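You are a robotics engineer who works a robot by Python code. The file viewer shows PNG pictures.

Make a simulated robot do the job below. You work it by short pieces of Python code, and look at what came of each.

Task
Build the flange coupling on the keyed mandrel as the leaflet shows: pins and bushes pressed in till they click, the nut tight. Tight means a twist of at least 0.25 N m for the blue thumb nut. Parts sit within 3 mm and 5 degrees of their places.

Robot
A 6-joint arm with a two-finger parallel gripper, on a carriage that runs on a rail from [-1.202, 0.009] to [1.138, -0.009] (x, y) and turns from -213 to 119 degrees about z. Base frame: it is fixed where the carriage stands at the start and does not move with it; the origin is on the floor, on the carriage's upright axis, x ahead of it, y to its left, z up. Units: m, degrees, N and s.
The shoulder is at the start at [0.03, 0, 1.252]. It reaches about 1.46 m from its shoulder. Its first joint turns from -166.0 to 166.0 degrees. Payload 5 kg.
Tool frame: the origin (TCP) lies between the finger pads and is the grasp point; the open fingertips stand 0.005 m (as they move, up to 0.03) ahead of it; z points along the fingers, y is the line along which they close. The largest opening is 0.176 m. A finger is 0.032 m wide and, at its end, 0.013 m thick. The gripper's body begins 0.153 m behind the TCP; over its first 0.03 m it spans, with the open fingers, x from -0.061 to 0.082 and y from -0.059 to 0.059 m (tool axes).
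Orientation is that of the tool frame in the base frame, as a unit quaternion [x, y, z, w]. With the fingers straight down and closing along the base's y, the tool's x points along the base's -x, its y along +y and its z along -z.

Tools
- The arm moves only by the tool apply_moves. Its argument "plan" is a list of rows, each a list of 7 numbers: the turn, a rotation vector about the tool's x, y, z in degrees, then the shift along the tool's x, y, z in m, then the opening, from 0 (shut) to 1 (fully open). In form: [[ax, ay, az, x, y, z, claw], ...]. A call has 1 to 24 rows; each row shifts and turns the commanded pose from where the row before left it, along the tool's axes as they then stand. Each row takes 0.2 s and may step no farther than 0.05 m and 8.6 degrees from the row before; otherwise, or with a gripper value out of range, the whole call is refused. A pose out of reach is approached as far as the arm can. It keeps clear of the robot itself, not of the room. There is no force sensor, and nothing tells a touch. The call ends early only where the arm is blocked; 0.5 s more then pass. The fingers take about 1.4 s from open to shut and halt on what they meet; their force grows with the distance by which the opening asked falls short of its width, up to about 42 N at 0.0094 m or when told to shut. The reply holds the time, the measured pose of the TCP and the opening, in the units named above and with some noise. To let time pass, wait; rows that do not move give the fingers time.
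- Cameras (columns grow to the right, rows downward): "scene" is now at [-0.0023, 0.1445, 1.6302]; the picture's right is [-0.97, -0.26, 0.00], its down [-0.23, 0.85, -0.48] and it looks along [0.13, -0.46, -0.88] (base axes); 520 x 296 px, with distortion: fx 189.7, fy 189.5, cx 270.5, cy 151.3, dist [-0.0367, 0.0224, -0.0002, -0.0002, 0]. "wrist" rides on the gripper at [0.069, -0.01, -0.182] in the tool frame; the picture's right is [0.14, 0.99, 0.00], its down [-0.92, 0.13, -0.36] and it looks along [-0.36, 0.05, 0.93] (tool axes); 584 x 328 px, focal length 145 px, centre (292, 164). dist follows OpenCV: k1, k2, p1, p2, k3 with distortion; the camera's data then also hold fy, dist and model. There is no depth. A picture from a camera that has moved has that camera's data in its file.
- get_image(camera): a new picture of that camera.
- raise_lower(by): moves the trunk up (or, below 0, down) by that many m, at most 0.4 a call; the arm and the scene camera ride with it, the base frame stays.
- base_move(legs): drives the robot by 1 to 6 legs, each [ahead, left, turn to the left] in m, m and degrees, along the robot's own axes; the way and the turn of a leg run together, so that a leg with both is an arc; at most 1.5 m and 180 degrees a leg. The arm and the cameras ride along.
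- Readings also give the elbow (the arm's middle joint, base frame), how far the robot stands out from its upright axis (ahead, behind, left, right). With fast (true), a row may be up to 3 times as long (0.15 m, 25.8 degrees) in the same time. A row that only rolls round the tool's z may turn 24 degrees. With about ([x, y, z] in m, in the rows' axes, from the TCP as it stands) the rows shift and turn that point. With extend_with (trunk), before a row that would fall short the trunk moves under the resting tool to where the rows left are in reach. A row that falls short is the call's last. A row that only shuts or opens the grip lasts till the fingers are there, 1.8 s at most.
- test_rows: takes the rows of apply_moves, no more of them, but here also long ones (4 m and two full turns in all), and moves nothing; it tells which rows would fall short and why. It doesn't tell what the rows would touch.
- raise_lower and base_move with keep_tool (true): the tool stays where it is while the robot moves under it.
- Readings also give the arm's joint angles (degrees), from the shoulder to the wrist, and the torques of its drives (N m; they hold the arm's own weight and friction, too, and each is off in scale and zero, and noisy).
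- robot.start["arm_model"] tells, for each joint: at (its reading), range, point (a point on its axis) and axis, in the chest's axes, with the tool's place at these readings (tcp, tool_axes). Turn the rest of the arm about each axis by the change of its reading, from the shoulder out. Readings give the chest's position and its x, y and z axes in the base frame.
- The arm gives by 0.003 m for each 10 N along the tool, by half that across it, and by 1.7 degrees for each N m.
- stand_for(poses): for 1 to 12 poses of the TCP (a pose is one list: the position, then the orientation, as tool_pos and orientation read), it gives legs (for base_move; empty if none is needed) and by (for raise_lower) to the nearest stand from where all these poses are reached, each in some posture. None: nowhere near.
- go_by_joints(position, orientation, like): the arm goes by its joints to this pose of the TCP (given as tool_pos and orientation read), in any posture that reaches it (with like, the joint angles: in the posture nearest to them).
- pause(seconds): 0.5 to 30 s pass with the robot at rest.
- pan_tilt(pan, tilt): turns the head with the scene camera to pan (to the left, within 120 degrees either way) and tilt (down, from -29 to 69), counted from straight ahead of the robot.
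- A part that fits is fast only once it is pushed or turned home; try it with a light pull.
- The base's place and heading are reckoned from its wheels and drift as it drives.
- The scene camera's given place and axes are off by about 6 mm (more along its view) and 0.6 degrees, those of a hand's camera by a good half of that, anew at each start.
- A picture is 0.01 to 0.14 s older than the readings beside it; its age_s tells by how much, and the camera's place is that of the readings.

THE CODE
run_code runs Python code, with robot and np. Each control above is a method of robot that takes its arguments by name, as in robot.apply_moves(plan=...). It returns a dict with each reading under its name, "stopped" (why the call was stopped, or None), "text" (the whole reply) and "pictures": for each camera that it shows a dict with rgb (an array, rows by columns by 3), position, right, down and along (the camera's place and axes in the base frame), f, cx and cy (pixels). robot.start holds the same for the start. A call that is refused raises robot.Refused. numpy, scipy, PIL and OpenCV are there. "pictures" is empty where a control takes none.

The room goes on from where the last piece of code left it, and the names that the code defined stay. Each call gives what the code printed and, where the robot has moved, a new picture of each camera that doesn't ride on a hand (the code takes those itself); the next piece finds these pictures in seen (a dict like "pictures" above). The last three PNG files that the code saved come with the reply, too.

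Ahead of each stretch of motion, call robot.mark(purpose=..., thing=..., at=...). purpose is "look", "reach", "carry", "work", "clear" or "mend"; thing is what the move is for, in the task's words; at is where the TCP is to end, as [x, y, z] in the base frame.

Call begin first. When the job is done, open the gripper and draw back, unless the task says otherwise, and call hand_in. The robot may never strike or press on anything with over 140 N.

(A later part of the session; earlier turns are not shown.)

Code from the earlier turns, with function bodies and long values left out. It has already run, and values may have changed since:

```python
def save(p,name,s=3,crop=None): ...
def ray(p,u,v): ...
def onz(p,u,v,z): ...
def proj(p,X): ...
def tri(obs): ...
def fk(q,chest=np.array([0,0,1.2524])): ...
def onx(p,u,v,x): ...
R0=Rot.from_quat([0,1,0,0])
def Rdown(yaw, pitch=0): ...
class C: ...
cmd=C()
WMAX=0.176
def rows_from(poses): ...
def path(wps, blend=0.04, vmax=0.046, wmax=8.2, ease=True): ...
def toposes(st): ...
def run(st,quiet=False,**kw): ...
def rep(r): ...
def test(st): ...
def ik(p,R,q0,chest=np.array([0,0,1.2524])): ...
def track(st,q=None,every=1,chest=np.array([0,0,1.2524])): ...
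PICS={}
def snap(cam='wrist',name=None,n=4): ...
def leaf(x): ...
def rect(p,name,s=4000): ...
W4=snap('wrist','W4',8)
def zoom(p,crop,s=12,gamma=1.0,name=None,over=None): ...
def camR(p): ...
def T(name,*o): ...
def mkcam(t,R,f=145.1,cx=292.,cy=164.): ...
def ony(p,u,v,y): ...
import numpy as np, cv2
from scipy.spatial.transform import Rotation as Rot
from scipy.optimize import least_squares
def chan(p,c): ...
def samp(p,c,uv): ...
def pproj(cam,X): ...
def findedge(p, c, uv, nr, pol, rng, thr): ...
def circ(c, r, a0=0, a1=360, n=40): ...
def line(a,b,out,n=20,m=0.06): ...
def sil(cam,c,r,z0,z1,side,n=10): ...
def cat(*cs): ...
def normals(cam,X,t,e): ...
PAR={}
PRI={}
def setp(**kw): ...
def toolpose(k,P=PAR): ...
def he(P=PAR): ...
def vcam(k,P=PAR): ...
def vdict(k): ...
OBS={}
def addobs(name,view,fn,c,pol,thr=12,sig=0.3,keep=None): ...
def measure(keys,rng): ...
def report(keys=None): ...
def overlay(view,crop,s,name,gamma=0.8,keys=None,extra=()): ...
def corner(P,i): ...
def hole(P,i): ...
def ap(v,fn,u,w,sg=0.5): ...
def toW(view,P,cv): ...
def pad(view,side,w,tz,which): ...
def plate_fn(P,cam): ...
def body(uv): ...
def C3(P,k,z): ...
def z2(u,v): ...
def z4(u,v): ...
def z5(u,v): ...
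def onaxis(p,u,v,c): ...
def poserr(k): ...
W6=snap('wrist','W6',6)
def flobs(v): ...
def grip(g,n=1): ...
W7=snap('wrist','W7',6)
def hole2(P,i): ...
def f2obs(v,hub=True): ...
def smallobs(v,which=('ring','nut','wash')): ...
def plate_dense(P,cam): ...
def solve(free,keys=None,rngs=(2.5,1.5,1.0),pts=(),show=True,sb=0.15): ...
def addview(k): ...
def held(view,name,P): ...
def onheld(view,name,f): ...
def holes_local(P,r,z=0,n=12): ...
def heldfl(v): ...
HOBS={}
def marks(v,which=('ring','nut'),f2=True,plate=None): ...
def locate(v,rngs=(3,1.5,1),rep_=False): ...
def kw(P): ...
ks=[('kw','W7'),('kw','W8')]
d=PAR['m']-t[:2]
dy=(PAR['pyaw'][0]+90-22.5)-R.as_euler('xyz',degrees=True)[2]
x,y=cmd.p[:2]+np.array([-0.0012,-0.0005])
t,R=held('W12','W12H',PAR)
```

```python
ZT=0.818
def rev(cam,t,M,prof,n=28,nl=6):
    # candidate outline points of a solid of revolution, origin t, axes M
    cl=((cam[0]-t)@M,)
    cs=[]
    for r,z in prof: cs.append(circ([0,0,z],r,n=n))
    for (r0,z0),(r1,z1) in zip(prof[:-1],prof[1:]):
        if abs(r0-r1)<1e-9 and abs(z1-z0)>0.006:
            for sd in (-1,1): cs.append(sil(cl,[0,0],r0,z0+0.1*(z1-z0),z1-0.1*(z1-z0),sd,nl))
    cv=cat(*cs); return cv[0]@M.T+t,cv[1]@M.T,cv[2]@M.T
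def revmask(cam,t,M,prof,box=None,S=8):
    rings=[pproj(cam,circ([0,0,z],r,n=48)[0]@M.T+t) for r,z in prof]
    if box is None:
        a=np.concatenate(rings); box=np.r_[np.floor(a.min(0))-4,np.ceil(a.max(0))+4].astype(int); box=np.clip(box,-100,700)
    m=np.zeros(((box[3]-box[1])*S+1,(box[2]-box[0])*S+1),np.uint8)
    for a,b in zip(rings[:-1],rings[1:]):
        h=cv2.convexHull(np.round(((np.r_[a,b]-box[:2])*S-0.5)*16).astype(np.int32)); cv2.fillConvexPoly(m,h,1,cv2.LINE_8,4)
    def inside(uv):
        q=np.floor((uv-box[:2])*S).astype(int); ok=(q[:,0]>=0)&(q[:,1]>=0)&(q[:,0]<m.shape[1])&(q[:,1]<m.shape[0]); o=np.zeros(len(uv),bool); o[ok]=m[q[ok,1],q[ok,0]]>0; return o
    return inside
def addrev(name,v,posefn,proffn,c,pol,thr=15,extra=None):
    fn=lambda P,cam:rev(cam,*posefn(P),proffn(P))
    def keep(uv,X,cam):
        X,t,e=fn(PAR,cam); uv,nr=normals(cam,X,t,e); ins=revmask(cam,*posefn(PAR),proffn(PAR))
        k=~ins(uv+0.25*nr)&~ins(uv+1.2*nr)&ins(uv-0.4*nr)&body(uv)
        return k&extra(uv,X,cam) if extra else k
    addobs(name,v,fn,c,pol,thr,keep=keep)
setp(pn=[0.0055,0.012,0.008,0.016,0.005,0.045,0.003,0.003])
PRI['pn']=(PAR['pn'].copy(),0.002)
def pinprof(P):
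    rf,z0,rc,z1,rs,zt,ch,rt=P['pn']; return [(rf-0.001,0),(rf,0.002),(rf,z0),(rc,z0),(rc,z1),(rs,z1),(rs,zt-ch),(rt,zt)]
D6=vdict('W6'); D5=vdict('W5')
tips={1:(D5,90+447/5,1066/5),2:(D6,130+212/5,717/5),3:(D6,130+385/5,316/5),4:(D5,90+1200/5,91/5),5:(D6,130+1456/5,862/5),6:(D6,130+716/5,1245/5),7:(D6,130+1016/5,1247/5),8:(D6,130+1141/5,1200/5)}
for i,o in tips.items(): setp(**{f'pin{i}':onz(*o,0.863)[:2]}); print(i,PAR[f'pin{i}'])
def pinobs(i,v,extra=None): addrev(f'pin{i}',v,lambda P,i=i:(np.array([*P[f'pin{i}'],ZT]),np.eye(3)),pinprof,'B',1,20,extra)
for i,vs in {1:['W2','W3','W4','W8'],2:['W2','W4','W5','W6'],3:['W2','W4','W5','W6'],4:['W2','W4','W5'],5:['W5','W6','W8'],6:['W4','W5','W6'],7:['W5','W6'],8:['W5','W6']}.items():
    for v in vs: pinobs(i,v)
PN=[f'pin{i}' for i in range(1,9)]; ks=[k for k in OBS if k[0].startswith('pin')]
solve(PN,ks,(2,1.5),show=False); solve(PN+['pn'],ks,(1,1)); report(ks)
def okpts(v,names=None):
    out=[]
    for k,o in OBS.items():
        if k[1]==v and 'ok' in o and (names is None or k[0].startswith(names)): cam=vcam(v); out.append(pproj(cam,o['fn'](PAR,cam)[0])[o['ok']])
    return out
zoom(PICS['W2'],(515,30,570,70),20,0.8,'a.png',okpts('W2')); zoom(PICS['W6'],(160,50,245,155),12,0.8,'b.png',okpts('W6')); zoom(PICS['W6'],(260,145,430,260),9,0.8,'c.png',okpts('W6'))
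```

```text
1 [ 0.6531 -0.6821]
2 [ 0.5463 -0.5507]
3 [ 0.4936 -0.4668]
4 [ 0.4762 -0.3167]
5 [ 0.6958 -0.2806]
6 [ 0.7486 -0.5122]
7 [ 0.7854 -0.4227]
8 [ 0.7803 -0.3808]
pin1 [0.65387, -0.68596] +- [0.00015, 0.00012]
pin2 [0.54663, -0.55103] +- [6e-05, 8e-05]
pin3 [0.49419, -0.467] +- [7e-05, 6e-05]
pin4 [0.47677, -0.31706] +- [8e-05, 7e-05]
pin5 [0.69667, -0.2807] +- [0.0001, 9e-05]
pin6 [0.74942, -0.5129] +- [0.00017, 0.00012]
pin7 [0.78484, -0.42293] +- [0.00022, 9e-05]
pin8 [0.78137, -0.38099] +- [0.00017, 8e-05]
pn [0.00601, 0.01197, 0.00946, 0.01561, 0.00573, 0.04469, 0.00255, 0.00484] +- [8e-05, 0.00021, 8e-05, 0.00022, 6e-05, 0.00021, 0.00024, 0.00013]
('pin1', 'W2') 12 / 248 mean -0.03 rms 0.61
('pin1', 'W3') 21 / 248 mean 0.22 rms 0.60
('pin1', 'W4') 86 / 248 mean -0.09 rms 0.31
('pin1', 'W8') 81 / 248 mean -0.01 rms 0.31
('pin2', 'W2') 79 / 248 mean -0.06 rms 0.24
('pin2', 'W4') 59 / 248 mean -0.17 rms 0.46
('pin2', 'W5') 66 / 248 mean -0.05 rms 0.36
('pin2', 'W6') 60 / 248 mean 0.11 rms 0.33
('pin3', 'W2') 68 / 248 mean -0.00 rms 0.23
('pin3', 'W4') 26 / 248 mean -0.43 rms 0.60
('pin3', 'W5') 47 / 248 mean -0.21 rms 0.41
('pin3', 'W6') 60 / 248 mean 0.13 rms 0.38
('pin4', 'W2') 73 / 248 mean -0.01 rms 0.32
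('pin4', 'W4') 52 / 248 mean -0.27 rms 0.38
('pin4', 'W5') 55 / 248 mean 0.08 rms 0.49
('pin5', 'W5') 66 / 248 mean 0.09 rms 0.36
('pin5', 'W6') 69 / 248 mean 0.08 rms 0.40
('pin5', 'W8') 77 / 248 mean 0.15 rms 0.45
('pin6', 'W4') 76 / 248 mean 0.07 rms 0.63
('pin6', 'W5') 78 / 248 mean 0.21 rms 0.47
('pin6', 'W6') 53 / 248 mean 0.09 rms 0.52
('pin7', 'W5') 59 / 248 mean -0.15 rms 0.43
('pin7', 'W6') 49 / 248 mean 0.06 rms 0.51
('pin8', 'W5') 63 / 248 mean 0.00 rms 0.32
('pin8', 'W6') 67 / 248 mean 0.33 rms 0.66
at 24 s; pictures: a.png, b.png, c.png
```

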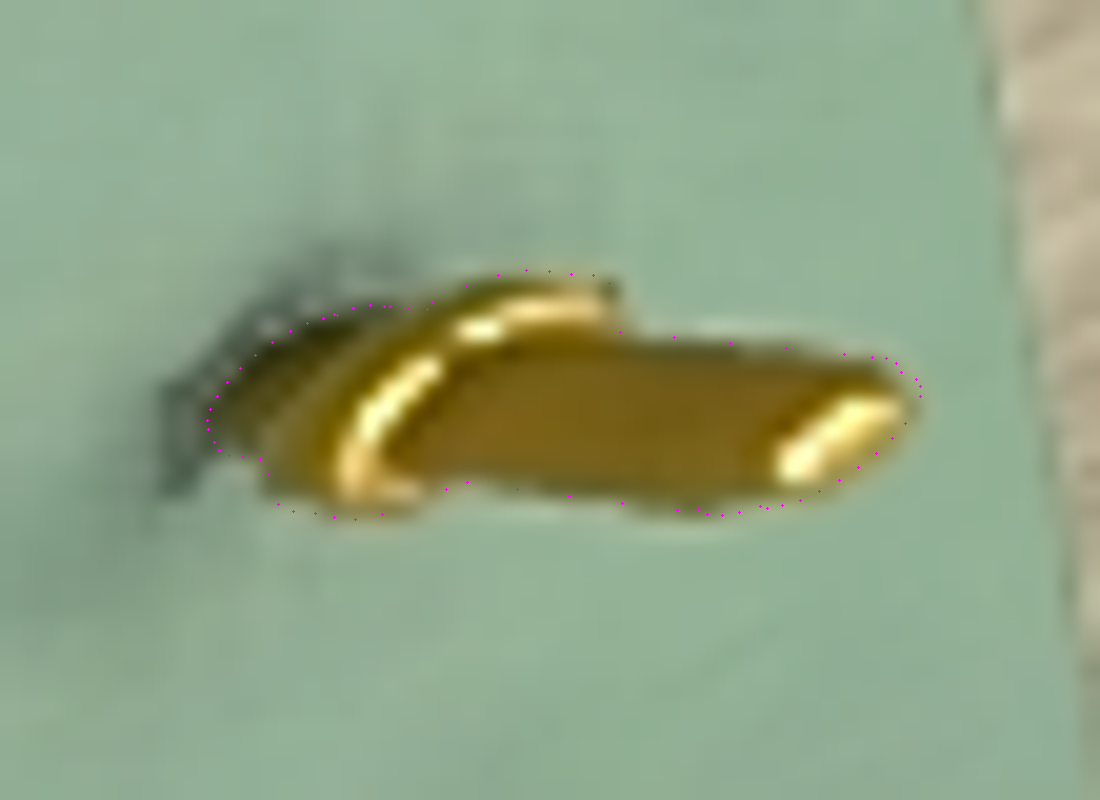

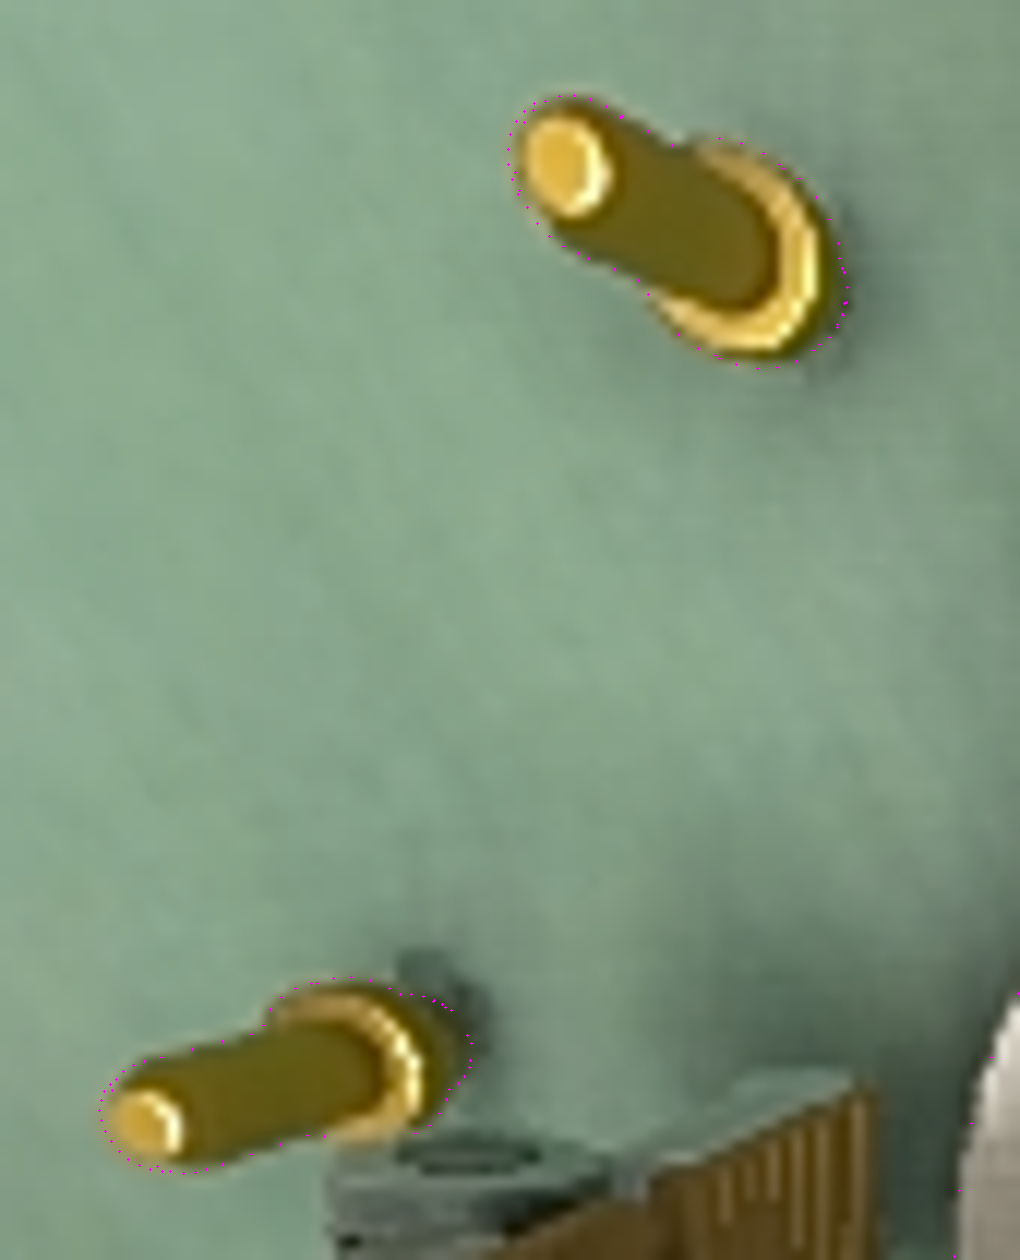

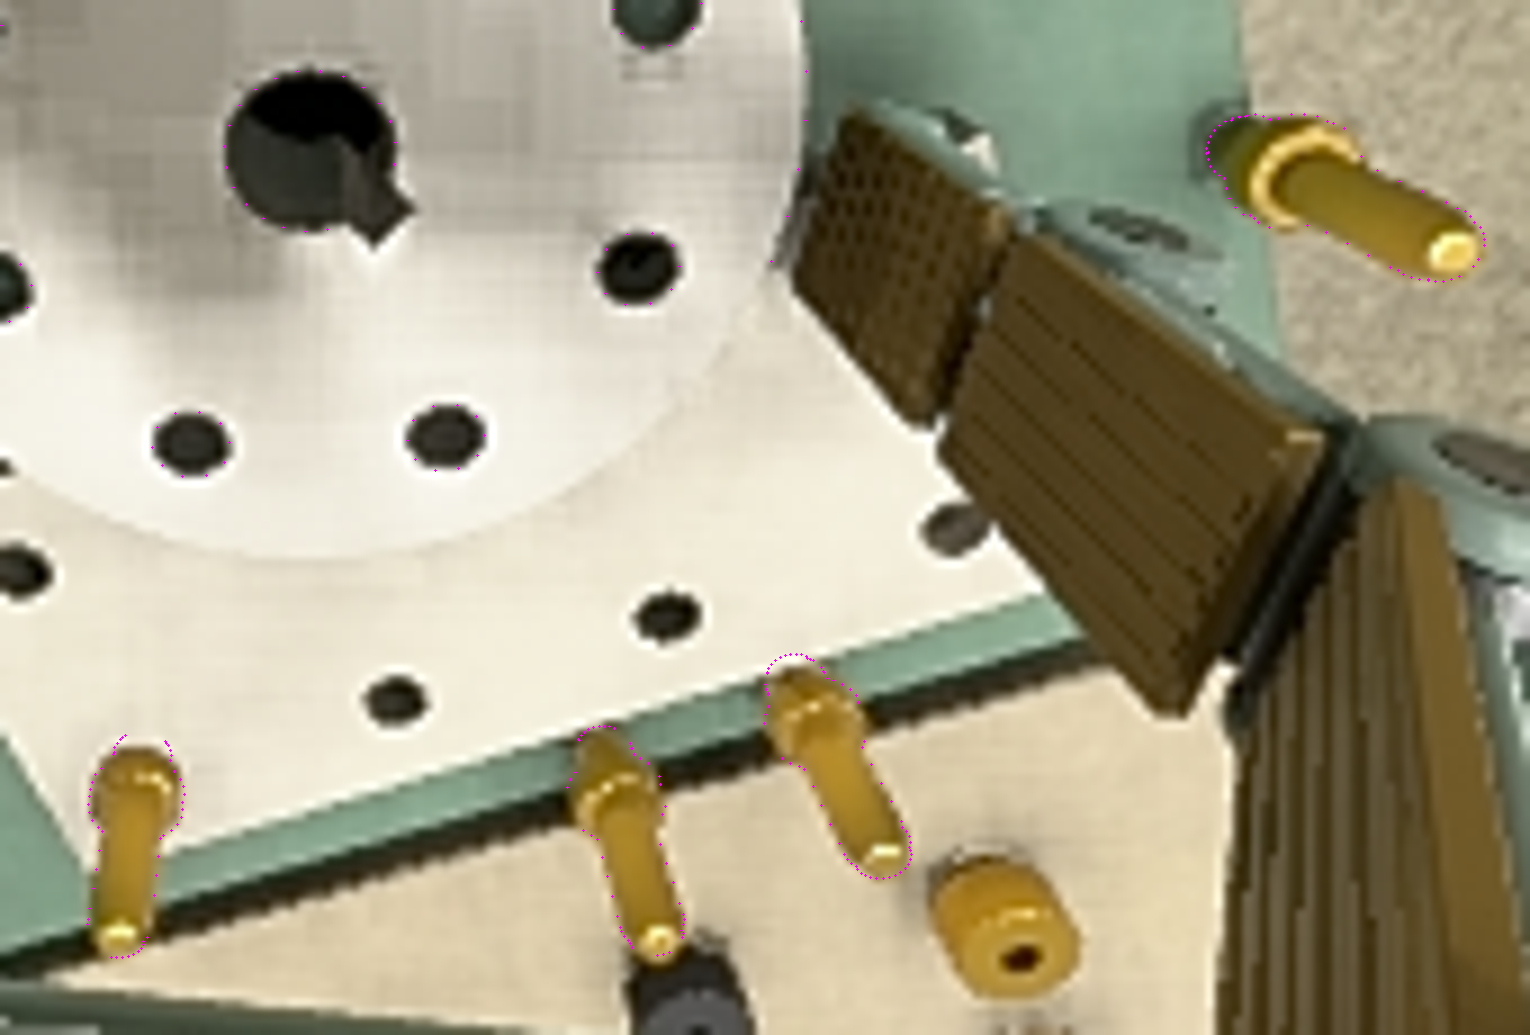

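```python
for k in list(OBS):
    if k[0].startswith('pin'): HOBS[k]=OBS.pop(k)
robot.mark(purpose='clear',thing='lower flange',at=[float(x),float(y),0.95])
S=lambda x,y,z,yaw,g: np.array([x,y,z,yaw,0,g],float)
G=lambda w: w/WMAX
run([S(x,y,0.890,cmd.yaw,0),S(x,y,0.890,cmd.yaw,G(0.162)),S(x,y,0.890,cmd.yaw,G(0.162))])
p=PAR['pin8']; robot.mark(purpose='reach',thing='pin',at=[float(p[0]),float(p[1]),0.865])
st=path([(x,y,0.96,cmd.yaw,0,G(0.162)),(0.47,-0.40,0.985,48,0,G(0.15)),(0.72,-0.385,0.95,82,0,G(0.034)),(p[0],p[1],0.91,85,0,G(0.034))],blend=0.05); run(st)
A=snap('wrist','P8a',4); addview('P8a'); save(A,'a.png',3)
```

```text
t 24.8 pos [0.3656, -0.423, 0.891] err mm [-1.  -1.7  1. ] rot err [ 0.22  0.07 -0.09] w 0.162 q [51.6, 23.4, 0.0, 131.5, 0.2, 25.1, -88.9] tq [0.73, -53.79, 0.15, -16.42, 0.29, -0.82, 0.27] chest 1.0527
t 27.7 pos [0.7818, -0.3793, 0.9105] err mm [0.4 1.7 0.5] rot err [-0.22  0.58 -0.11] w 0.0343 q [26.7, 40.6, 0.0, 90.0, -0.4, 49.8, -111.3] tq [1.27, -83.19, 0.08, -22.2, 0.39, -0.4, 0.15] chest 1.0527
at 28 s; pictures: scene, a.png
```

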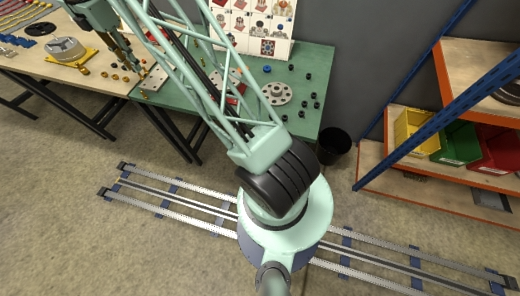

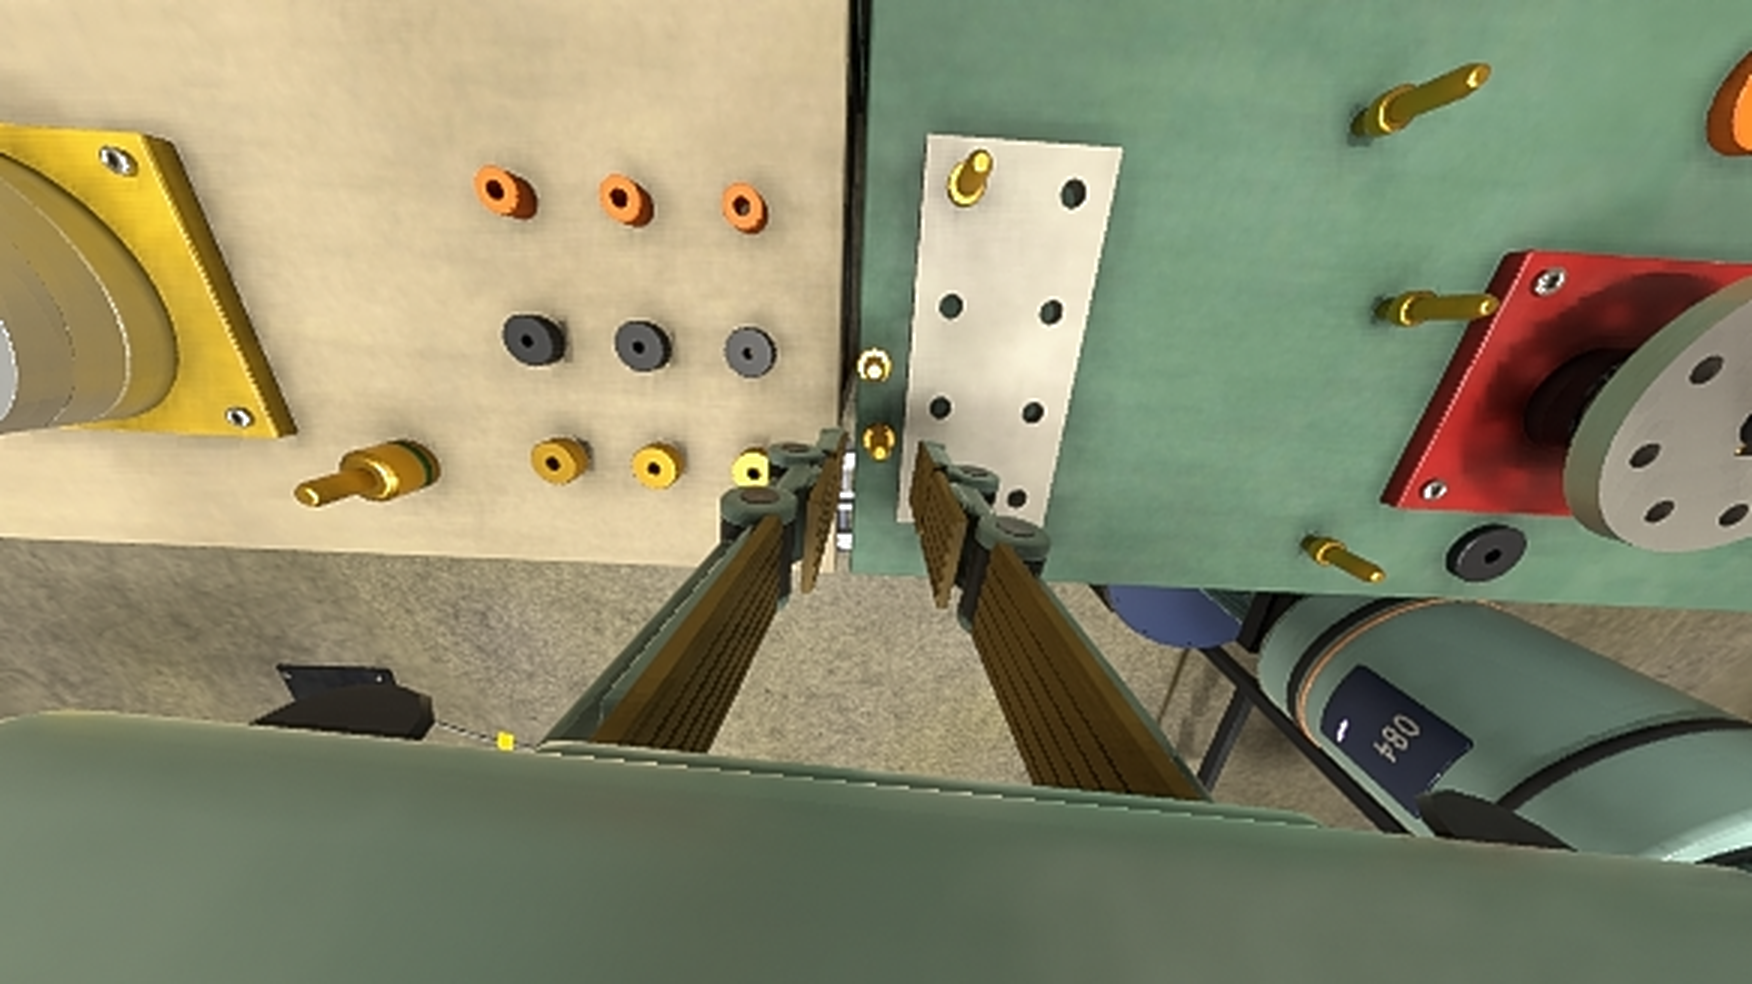

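```python
setp(tipz34=0.029)
for side,whs in ((1,('tip','low','up')),(-1,('tip',))):
    for wh in whs: addobs(f'pad{side}{wh}','P8a',pad('P8a',side,0.0343,'tipz34',wh),'B',1)
ks=[k for k in OBS if k[1]=='P8a']; solve(['tipz34'],ks,(1,1)); report(ks)
ht,hR=he(); TC=mkcam(ht,hR,PAR['f'][0])
ex=[]
for sd in (-1,1):
    y0=sd*0.01715; y1=sd*(0.01715+0.013)
    ex+= [line([0.016,y0,0.03],[0.016,y1,0.03],[0,0,1],6,0)[0],line([0.016,y0,0.03],[-0.016,y0,0.03],[0,0,1],10,0)[0],line([0.016,y1,0.03],[0.016,y1,0.0],[0,0,1],4,0)[0]]
zoom(A,(235,110,355,215),12,0.7,'a.png',[proj(TC,e) for e in ex])
for k in ks: HOBS[k]=OBS.pop(k)
```

```text
tipz34 [0.02786] +- [0.00216]
('pad1tip', 'P8a') 8 / 8 mean -0.04 rms 0.20
('pad1low', 'P8a') 10 / 10 mean 0.36 rms 0.44
('pad1up', 'P8a') 4 / 10 mean -0.73 rms 0.75
('pad-1tip', 'P8a') 8 / 8 mean 0.02 rms 0.42
at 28 s; pictures: a.png
```

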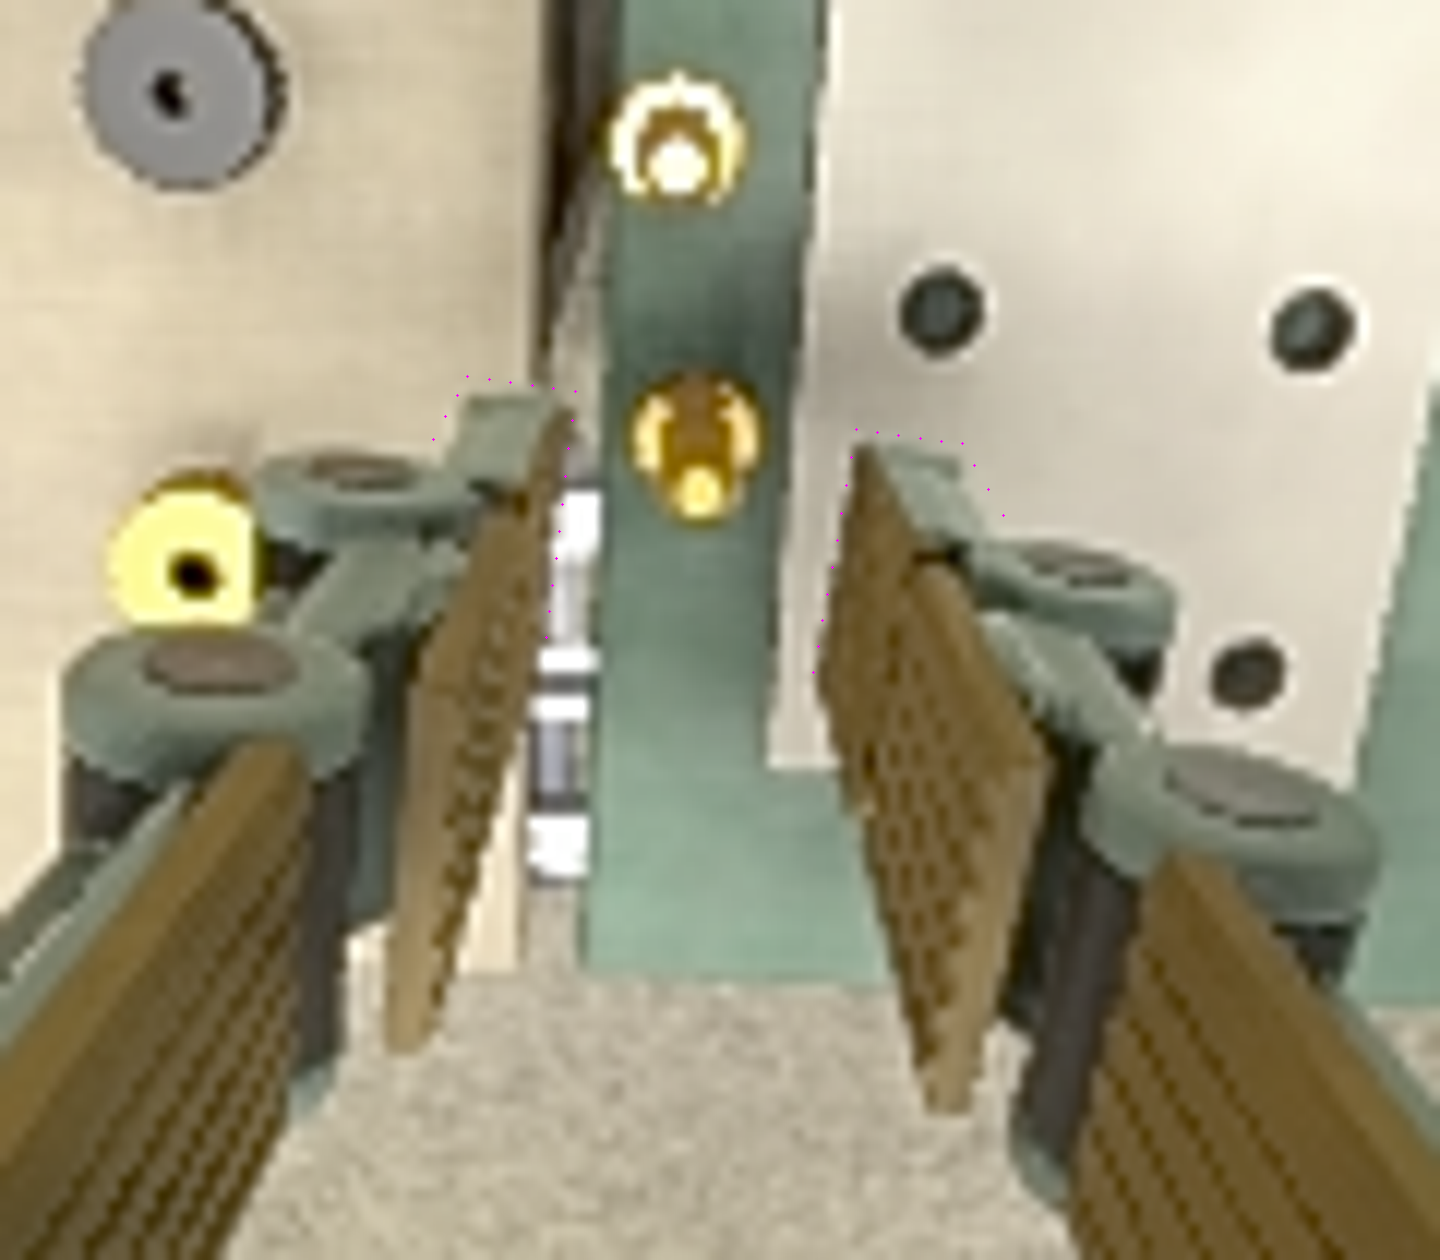

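```python
def blobc(p,u,v,ru,rv):
    # centre of the darker, redder knuckle cap
    im=p['f32']; U,V=np.meshgrid(np.arange(im.shape[1])+.5,np.arange(im.shape[0])+.5)
    c=im[...,0]-im[...,1]
    for it in range(3):
        m=((U-u)/ru)**2+((V-v)/rv)**2<1; w=np.clip(c-np.percentile(c[m],30),0,None)*m; u,v=(w*U).sum()/w.sum(),(w*V).sum()/w.sum()
    return u,v
kn={ 'open':(W4,0.1758,[(561/3,440/3),(1189/3,522/3),(402/3,496/3),(1329/3,608/3)]),
     'w162':(W6,0.1618,[(130+350/5,733/5),(130+1280/5,852/5),(130+122/5,818/5),(130+1488/5,990/5)]),
     'w139':(W7,0.1386,[(130+428/5,727/5),(130+1210/5,836/5),(130+245/5,808/5),(130+1375/5,955/5)]),
     'w34':(A,0.0343,[(235+360/12,110+468/12),(235+1078/12,110+568/12),(235+222/12,110+662/12),(235+1240/12,110+795/12)])}
names=list(kn)
def resk(x):
    out=[]
    for j,nm in enumerate(names):
        p,w,uv=kn[nm]; dz=0 if j==0 else x[5+j]
        X=[[x[0],-(w/2+x[1]),x[2]+dz],[x[0],w/2+x[1],x[2]+dz],[x[3],-(w/2+x[4]),x[5]+dz],[x[3],w/2+x[4],x[5]+dz]]
        out.append((proj(TC,np.array(X))-np.array(uv)).ravel())
    return np.concatenate(out)
s=least_squares(resk,[0.02,0.015,-0.04,0.02,0.015,-0.09,0.005,0.012,0.025]); print(s.x,s.fun.round(2))
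for u,v in [(410,680),(390,1050),(1045,765),(960,1110)]: print(ony(TC,235+u/12,110+v/12,np.sign(u-700)*0.0172))
for u,v in [(150+190/12,125+512/12),(150+280/12,125+965/12),(345+885/12,150+585/12),(345+675/12,150+965/12)]: print(ony(TC,u,v,np.sign(u-292)*0.0879))
```

```text
[ 0.0154  0.0179 -0.0389  0.0152  0.0196 -0.0884  0.0062  0.0139  0.0253] [ 1.09  0.12 -0.15 -0.15  0.79  0.36  0.9   0.81 -0.77 -0.42  0.14  0.21 -0.17  0.07 -0.28 -0.58 -0.96  0.44  0.09 -0.66  0.37  0.35  0.38 -0.79  0.24  0.44
 -0.31 -0.04 -0.59  0.02 -0.19 -0.25]
[ 0.0373 -0.0172 -0.1133]
[ 0.0168 -0.0172 -0.1086]
[ 0.0234  0.0172 -0.0817]
[-0.0022  0.0172 -0.0807]
[ 0.0163 -0.0879 -0.0879]
[-0.0143 -0.0879 -0.0877]
[ 0.0164  0.0879 -0.0882]
[-0.0138  0.0879 -0.0879]
at 28 s; pictures: none, as the robot has not moved
```

```python
def fitpin(i,v,extra=None,show=True):
    # pin's place as seen from this view alone; returns world xy and offset in the tool-up frame
    nm=f'pin{i}'; old=PAR[nm].copy(); pinobs(i,v,extra); k=(nm,v)
    solve([nm],[k],(2.5,1.5,1),show=False); 
    if show: report([k])
    xy=PAR[nm].copy(); PICS[v]['okp']=okpts(v,nm); HOBS[k]=OBS.pop(k); PAR[nm]=old
    t,R=toolpose(v); off=(R*R0.inv()).inv().apply(np.array([*xy,ZT])-t)
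    print(nm,'seen',xy,'d mm',np.round((xy-old)*1000,1),'in tool-up mm',np.round(off*1000,2)); return xy,off
xy,off=fitpin(8,'P8a'); t,R=toolpose('P8a')
tg=cmd.p[:2]+0.7*(xy-t[:2]); print(tg-cmd.p[:2])
run(path([(*tg,0.895,cmd.yaw,0,cmd.g),(*tg,0.8655,cmd.yaw,0,cmd.g)],blend=0.008,vmax=0.018))
B=snap('wrist','P8b',4); addview('P8b'); xy,off=fitpin(8,'P8b'); zoom(B,(262,120,322,190),18,0.8,'a.png',B['okp'])
```

```text
('pin8', 'P8a') 24 / 248 mean -0.35 rms 0.53
pin8 seen [ 0.7846 -0.3776] d mm [3.2 3.4] in tool-up mm [  1.4   -4.62 -93.09]
[0.0027 0.0005]
t 28.9 pos [0.7851, -0.3814, 0.8661] err mm [ 1.  -0.9  0.6] rot err [-0.08  0.08 -0.03] w 0.0343 q [26.8, 43.2, 0.0, 91.0, -0.2, 45.8, -111.5] tq [0.46, -83.86, 0.65, -21.27, 0.2, -0.88, 0.29] chest 1.0527
('pin8', 'P8b') 42 / 248 mean -0.16 rms 0.46
pin8 seen [ 0.7804 -0.3792] d mm [-1.   1.8] in tool-up mm [  2.21   4.33 -48.16]
at 29 s; pictures: scene, a.png
```

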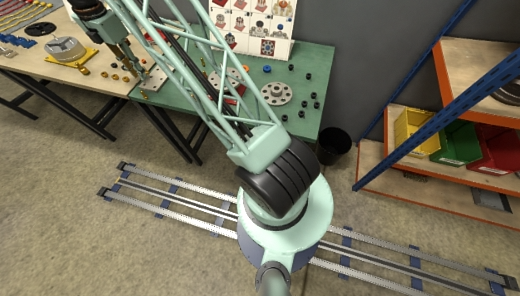

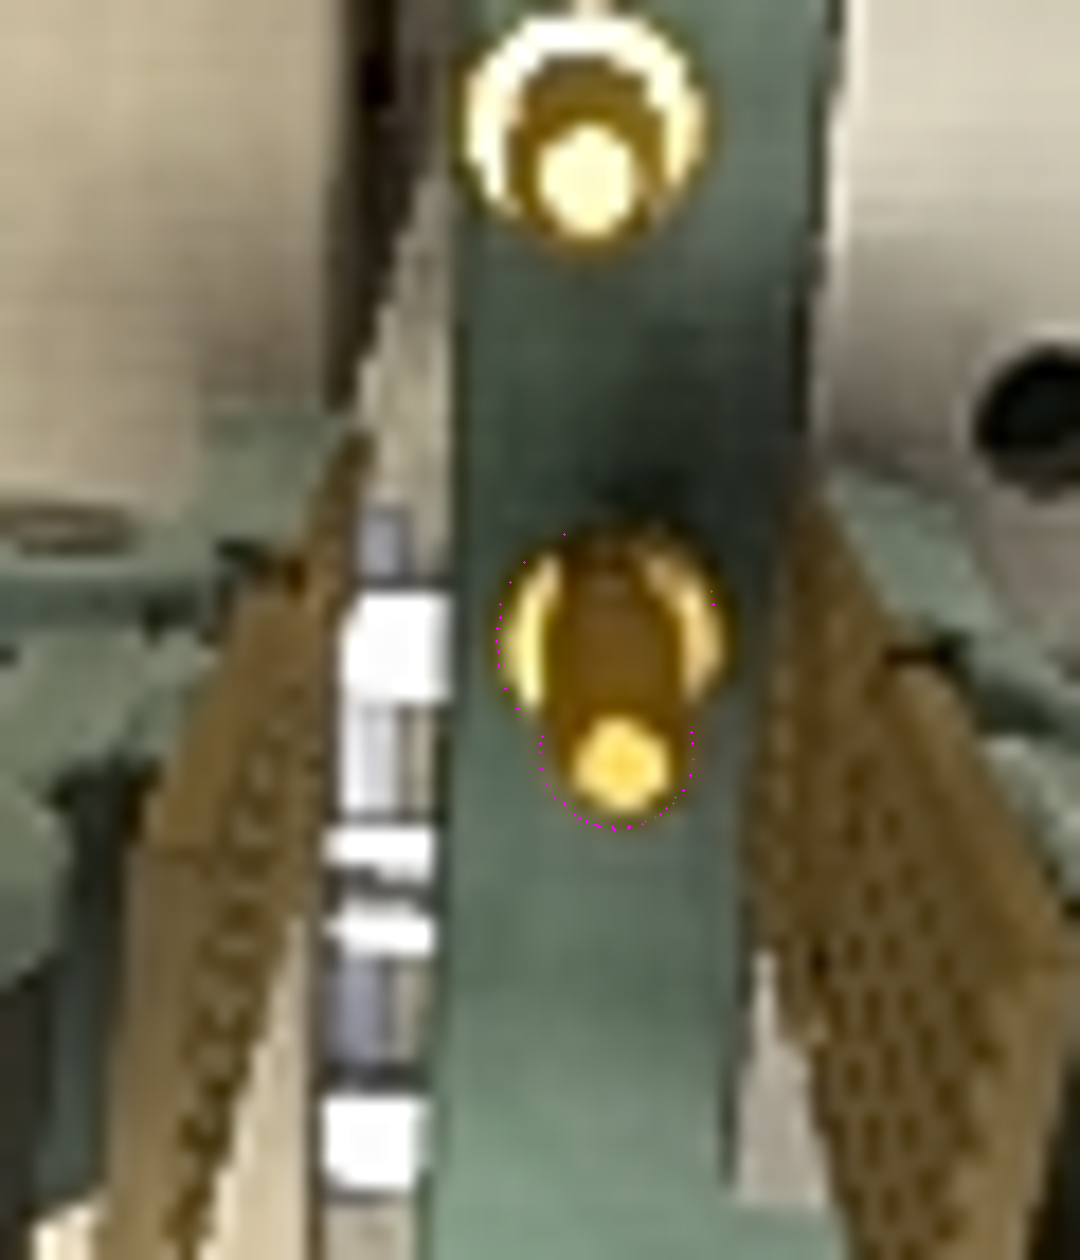

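```python
ZPT=0.8628
from scipy.ndimage import gaussian_filter
def findtip(v,X,rad=4.0,r=0.0033,c='R'):
    # bright flat tip of a pin near world point X; returns the point on its height
    p=PICS[v]; cam=vcam(v); uv=pproj(cam,np.array(X)); depth=((np.array(X)-cam[0])@cam[1])[2]; rp=r*cam[2]/depth
    im=p['f32']@np.array([1,0.6,-0.6]); dog=gaussian_filter(im,rp*0.6)-gaussian_filter(im,rp*1.3)
    U,V=np.meshgrid(np.arange(584)+.5,np.arange(328)+.5); m=(U-uv[0])**2+(V-uv[1])**2<rad**2
    j=np.argmax(np.where(m,dog,-1e9)); u,w=U.ravel()[j],V.ravel()[j]
    setp(_tip=onz(vdict(v),u,w,X[2])[:2],_tr=r); PRI['_tr']=(np.array([r]),0.0005)
    addobs('_tip',v,lambda P,cam:circ([*P['_tip'],X[2]],P['_tr'][0],n=20),'R',-1,15); k=('_tip',v)
    solve(['_tip','_tr'],[k],(1.5,1,0.8),show=False); o=OBS.pop(k); p['okp']=[pproj(cam,o['fn'](PAR,cam)[0])[o['ok']]]
    rms=np.sqrt((o['_r']**2).mean())*0.3
    return np.array([*PAR['_tip'],X[2]]),int(o['ok'].sum()),round(float(rms),2),round(float(PAR['_tr'][0]),4)
def toolup(v,X):
    t,R=toolpose(v); return (R*R0.inv()).inv().apply(np.array(X)-t)
for v,i in [('W5',3),('W6',3),('W5',2),('W6',2),('W5',4),('W6',5),('P8a',8),('P8a',7),('P8a',6),('P8b',8),('P8b',7)]:
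    X,*q=findtip(v,[*PAR[f'pin{i}'],ZPT]); print(v,i,X,np.round((X[:2]-PAR[f'pin{i}'])*1000,1),q,np.round(toolup(v,X)*1000,1))
```

```text
W5 3 [ 0.494  -0.4671  0.8628] [-0.2 -0.1] [20, 0.07, 0.0035] [-83.9 -99.5 -58.6]
W6 3 [ 0.494  -0.4669  0.8628] [-0.2  0.1] [20, 0.13, 0.0033] [-93.  -98.9   7.2]
W5 2 [ 0.5466 -0.5512  0.8628] [-0.  -0.1] [20, 0.08, 0.0033] [   3.5 -146.3  -58.4]
W6 2 [ 0.5466 -0.5511  0.8628] [-0.1 -0.1] [20, 0.14, 0.0033] [  -5.6 -145.9    7.4]
W5 4 [ 0.4767 -0.3167  0.8628] [-0.1  0.4] [20, 0.16, 0.0032] [-173.6   22.5  -58.8]
W6 5 [ 0.697  -0.2803  0.8628] [0.4 0.4] [20, 0.13, 0.0031] [ -9.6 163.9   7.1]
P8a 8 [ 0.78   -0.3787  0.8628] [-1.4  2.3] [20, 0.15, 0.0032] [ -0.2   0.2 -48.3]
P8a 7 [ 0.7848 -0.4209  0.8628] [0.  2.1] [20, 0.14, 0.0033] [-41.8  -8.3 -48.4]
P8a 6 [ 0.7485 -0.5158  0.8628] [-0.9 -2.9] [11, 0.3, 0.003] [-139.5   19.6  -49. ]
P8b 8 [ 0.78   -0.3794  0.8628] [-1.3  1.6] [20, 0.13, 0.0033] [ 1.9  4.7 -3.4]
P8b 7 [ 0.7849 -0.4215  0.8628] [0.  1.4] [20, 0.13, 0.0034] [-39.7  -3.8  -3.4]
at 29 s; pictures: none, as the robot has not moved
```

```python
X,*q=findtip('P8b',[*PAR['pin8'],ZPT]); t,R=toolpose('P8b'); tg=cmd.p[:2]+(X[:2]-t[:2])
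run([S(*(cmd.p[:2]+0.6*(tg-cmd.p[:2])),0.8655,cmd.yaw,G(0.03)),S(*tg,0.8655,cmd.yaw,G(0.024))])
B=snap('wrist','P8c',4); addview('P8c'); X,*q=findtip('P8c',X); print(X,q,toolup('P8c',X)*1000)
if abs(toolup('P8c',X)[1])<0.0022:
    grip(0)
    B2=snap('wrist','P8d',4); addview('P8d'); zoom(B2,(252,110,332,200),14,0.8,'b.png')
zoom(B,(252,110,332,200),14,0.8,'a.png',B['okp'])
```

```text
t 29.6 pos [0.7798, -0.3788, 0.8669] err mm [ 0.2 -0.6  1.4] rot err [-0.16  0.01 -0.03] w 0.0246 q [26.7, 42.8, 0.0, 92.0, -0.2, 45.1, -111.5] tq [0.62, -83.43, 0.86, -21.21, 0.25, -0.92, 0.1] chest 1.0527
[ 0.7795 -0.3793  0.8628] [20, 0.1, 0.0034] [-0.1719  0.177  -3.8182]
t 30.3 pos [0.7799, -0.3788, 0.8668] err mm [ 0.3 -0.6  1.3] rot err [-0.16  0.01 -0.03] w 0.012 q [26.7, 42.8, 0.0, 92.0, -0.2, 45.1, -111.5] tq [0.59, -83.73, -0.27, -21.5, 0.41, -0.8, 0.16] chest 1.0527
at 30 s; pictures: scene, b.png, a.png
```

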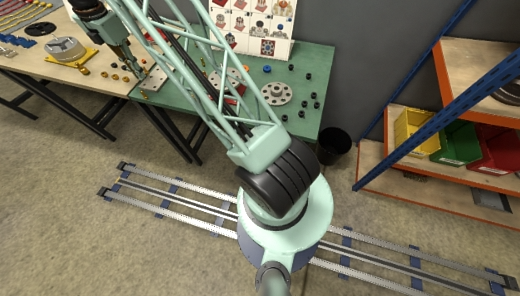

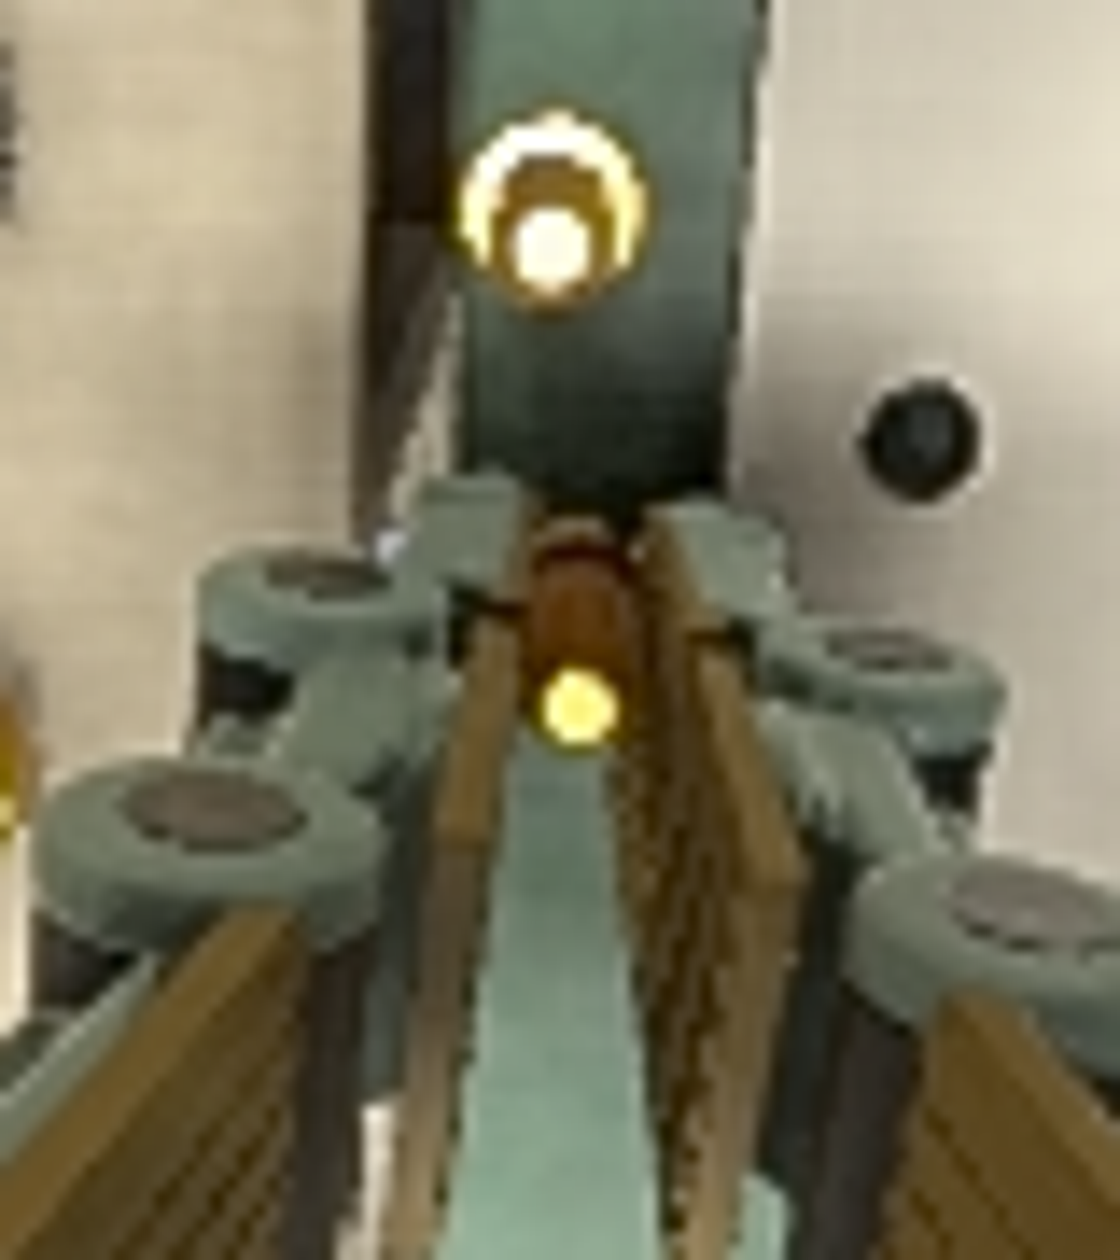

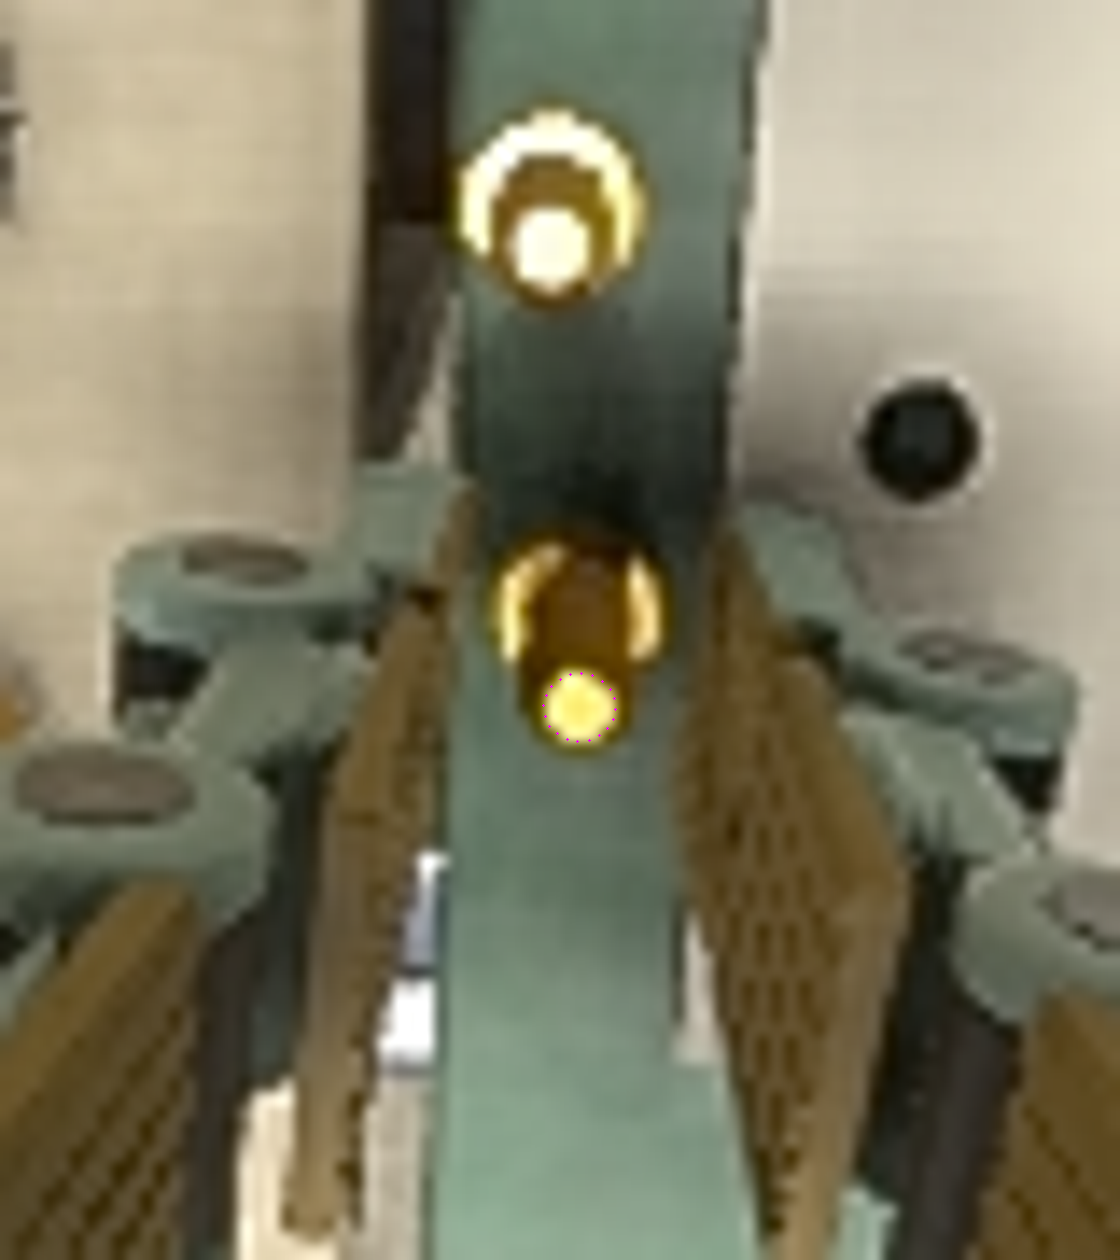

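```python
setp(A=[0.3662,-0.4232],zA=0.8896,Ayaw=22.2,Atilt=[0,0]); PRI['Atilt']=(np.zeros(2),0.3)
def Apose(P): return np.array([*P['A'],P['zA'][0]]),(Rot.from_rotvec([*P['Atilt'],0],degrees=True)*Rot.from_euler('z',P['Ayaw'][0],degrees=True)).as_matrix()
def Ahole(k,P=PAR,z=0):
    t,M=Apose(P); a=np.radians(45*k); return t+M@np.array([P['rb'][0]*np.cos(a),P['rb'][0]*np.sin(a),z])
h=Ahole(2); print(h)
PINTIP=toolup('P8d',findtip('P8d',X)[0]); print(PINTIP)
robot.mark(purpose='carry',thing='pin',at=[float(h[0]),float(h[1]),0.927])
st=path([(*cmd.p[:2],0.93,85,0,0),(0.60,-0.372,0.975,85,0,0),(h[0],h[1],0.972,85,0,0),(h[0],h[1],0.945,85,0,0)],blend=0.035); run(st)
A=snap('wrist','P8e',4); addview('P8e'); save(A,'a.png',3)
```

```text
[ 0.3465 -0.375   0.8896]
[-0.0002  0.0001 -0.0037]
t 33.4 pos [0.3458, -0.3743, 0.9438] err mm [-0.7  0.7 -1.2] rot err [-0.15  0.17  0.06] w 0.012 q [49.6, 15.7, 0.0, 134.9, -0.5, 29.3, -134.1] tq [1.48, -44.74, 0.38, -17.34, 0.37, -0.92, 0.21] chest 1.0527
at 33 s; pictures: scene, a.png
```

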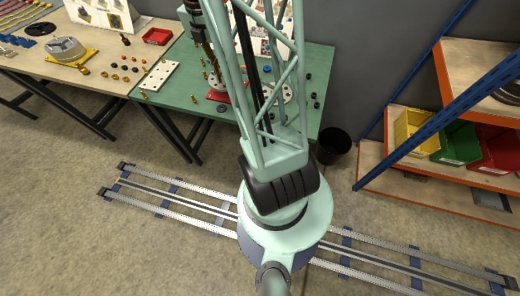

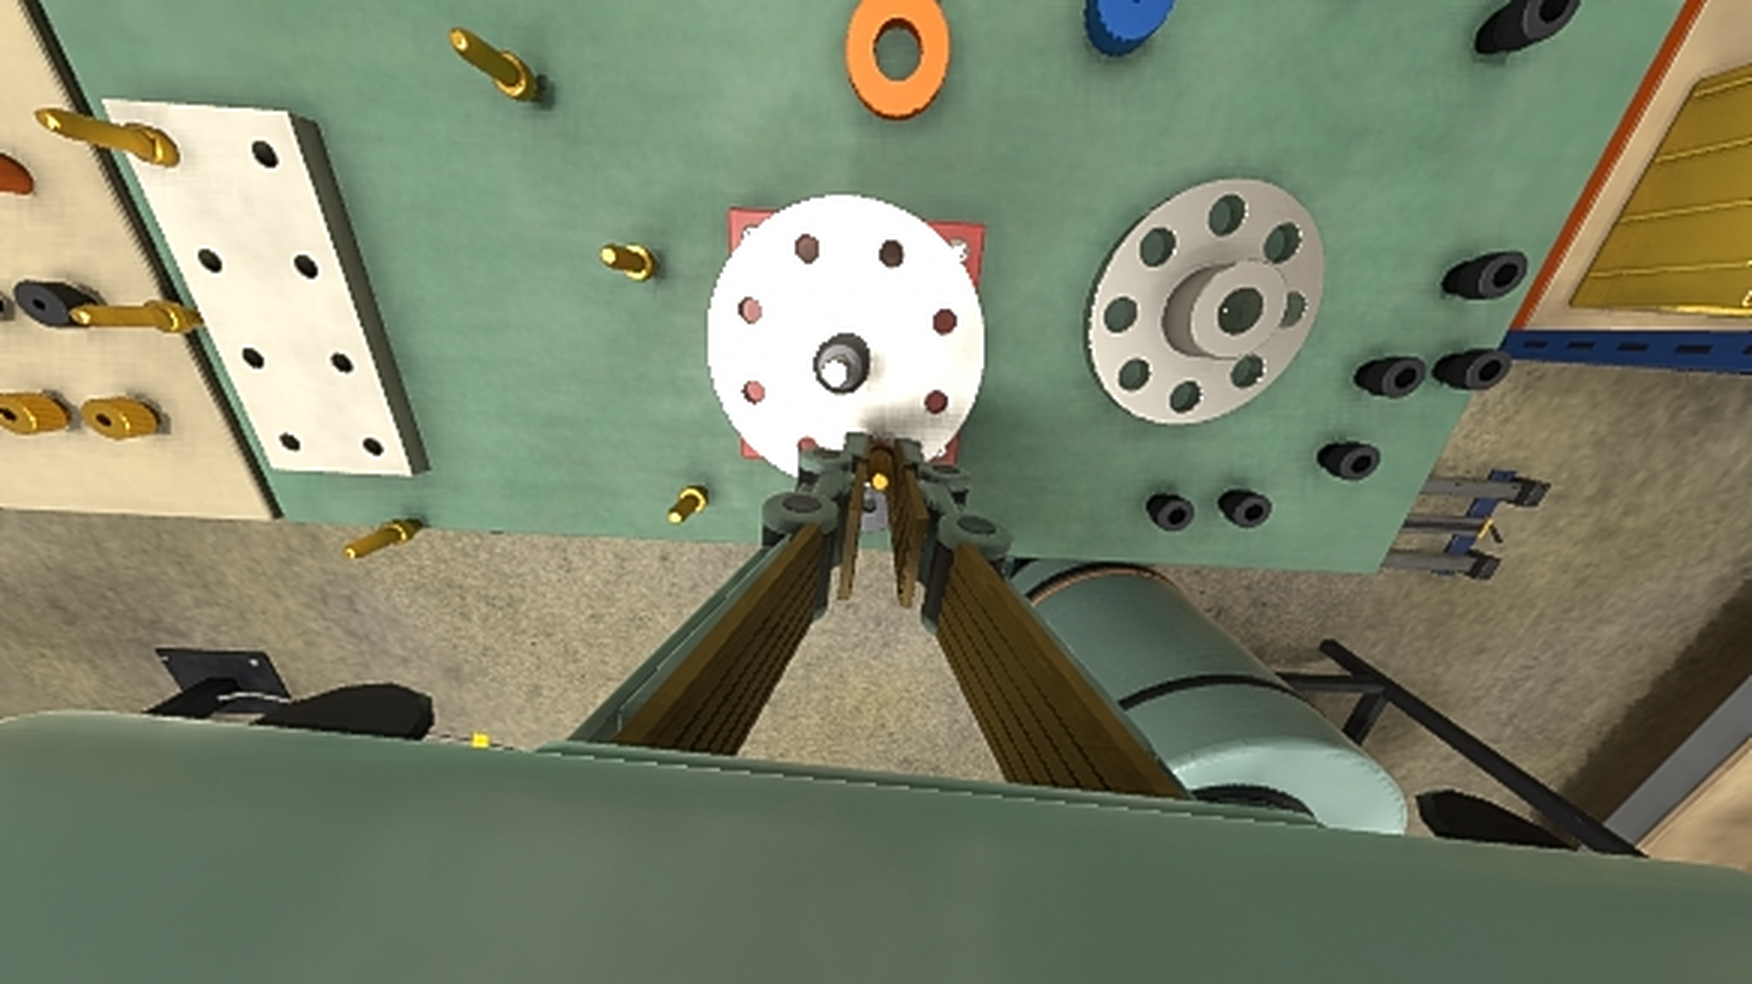

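```python
from matplotlib.path import Path as MPath
```

```text
Traceback (most recent call last):
  File "code40", line 2, in <module>
    from matplotlib.path import Path as MPath
ModuleNotFoundError: No module named 'matplotlib'
at 33 s; pictures: none, as the robot has not moved
```

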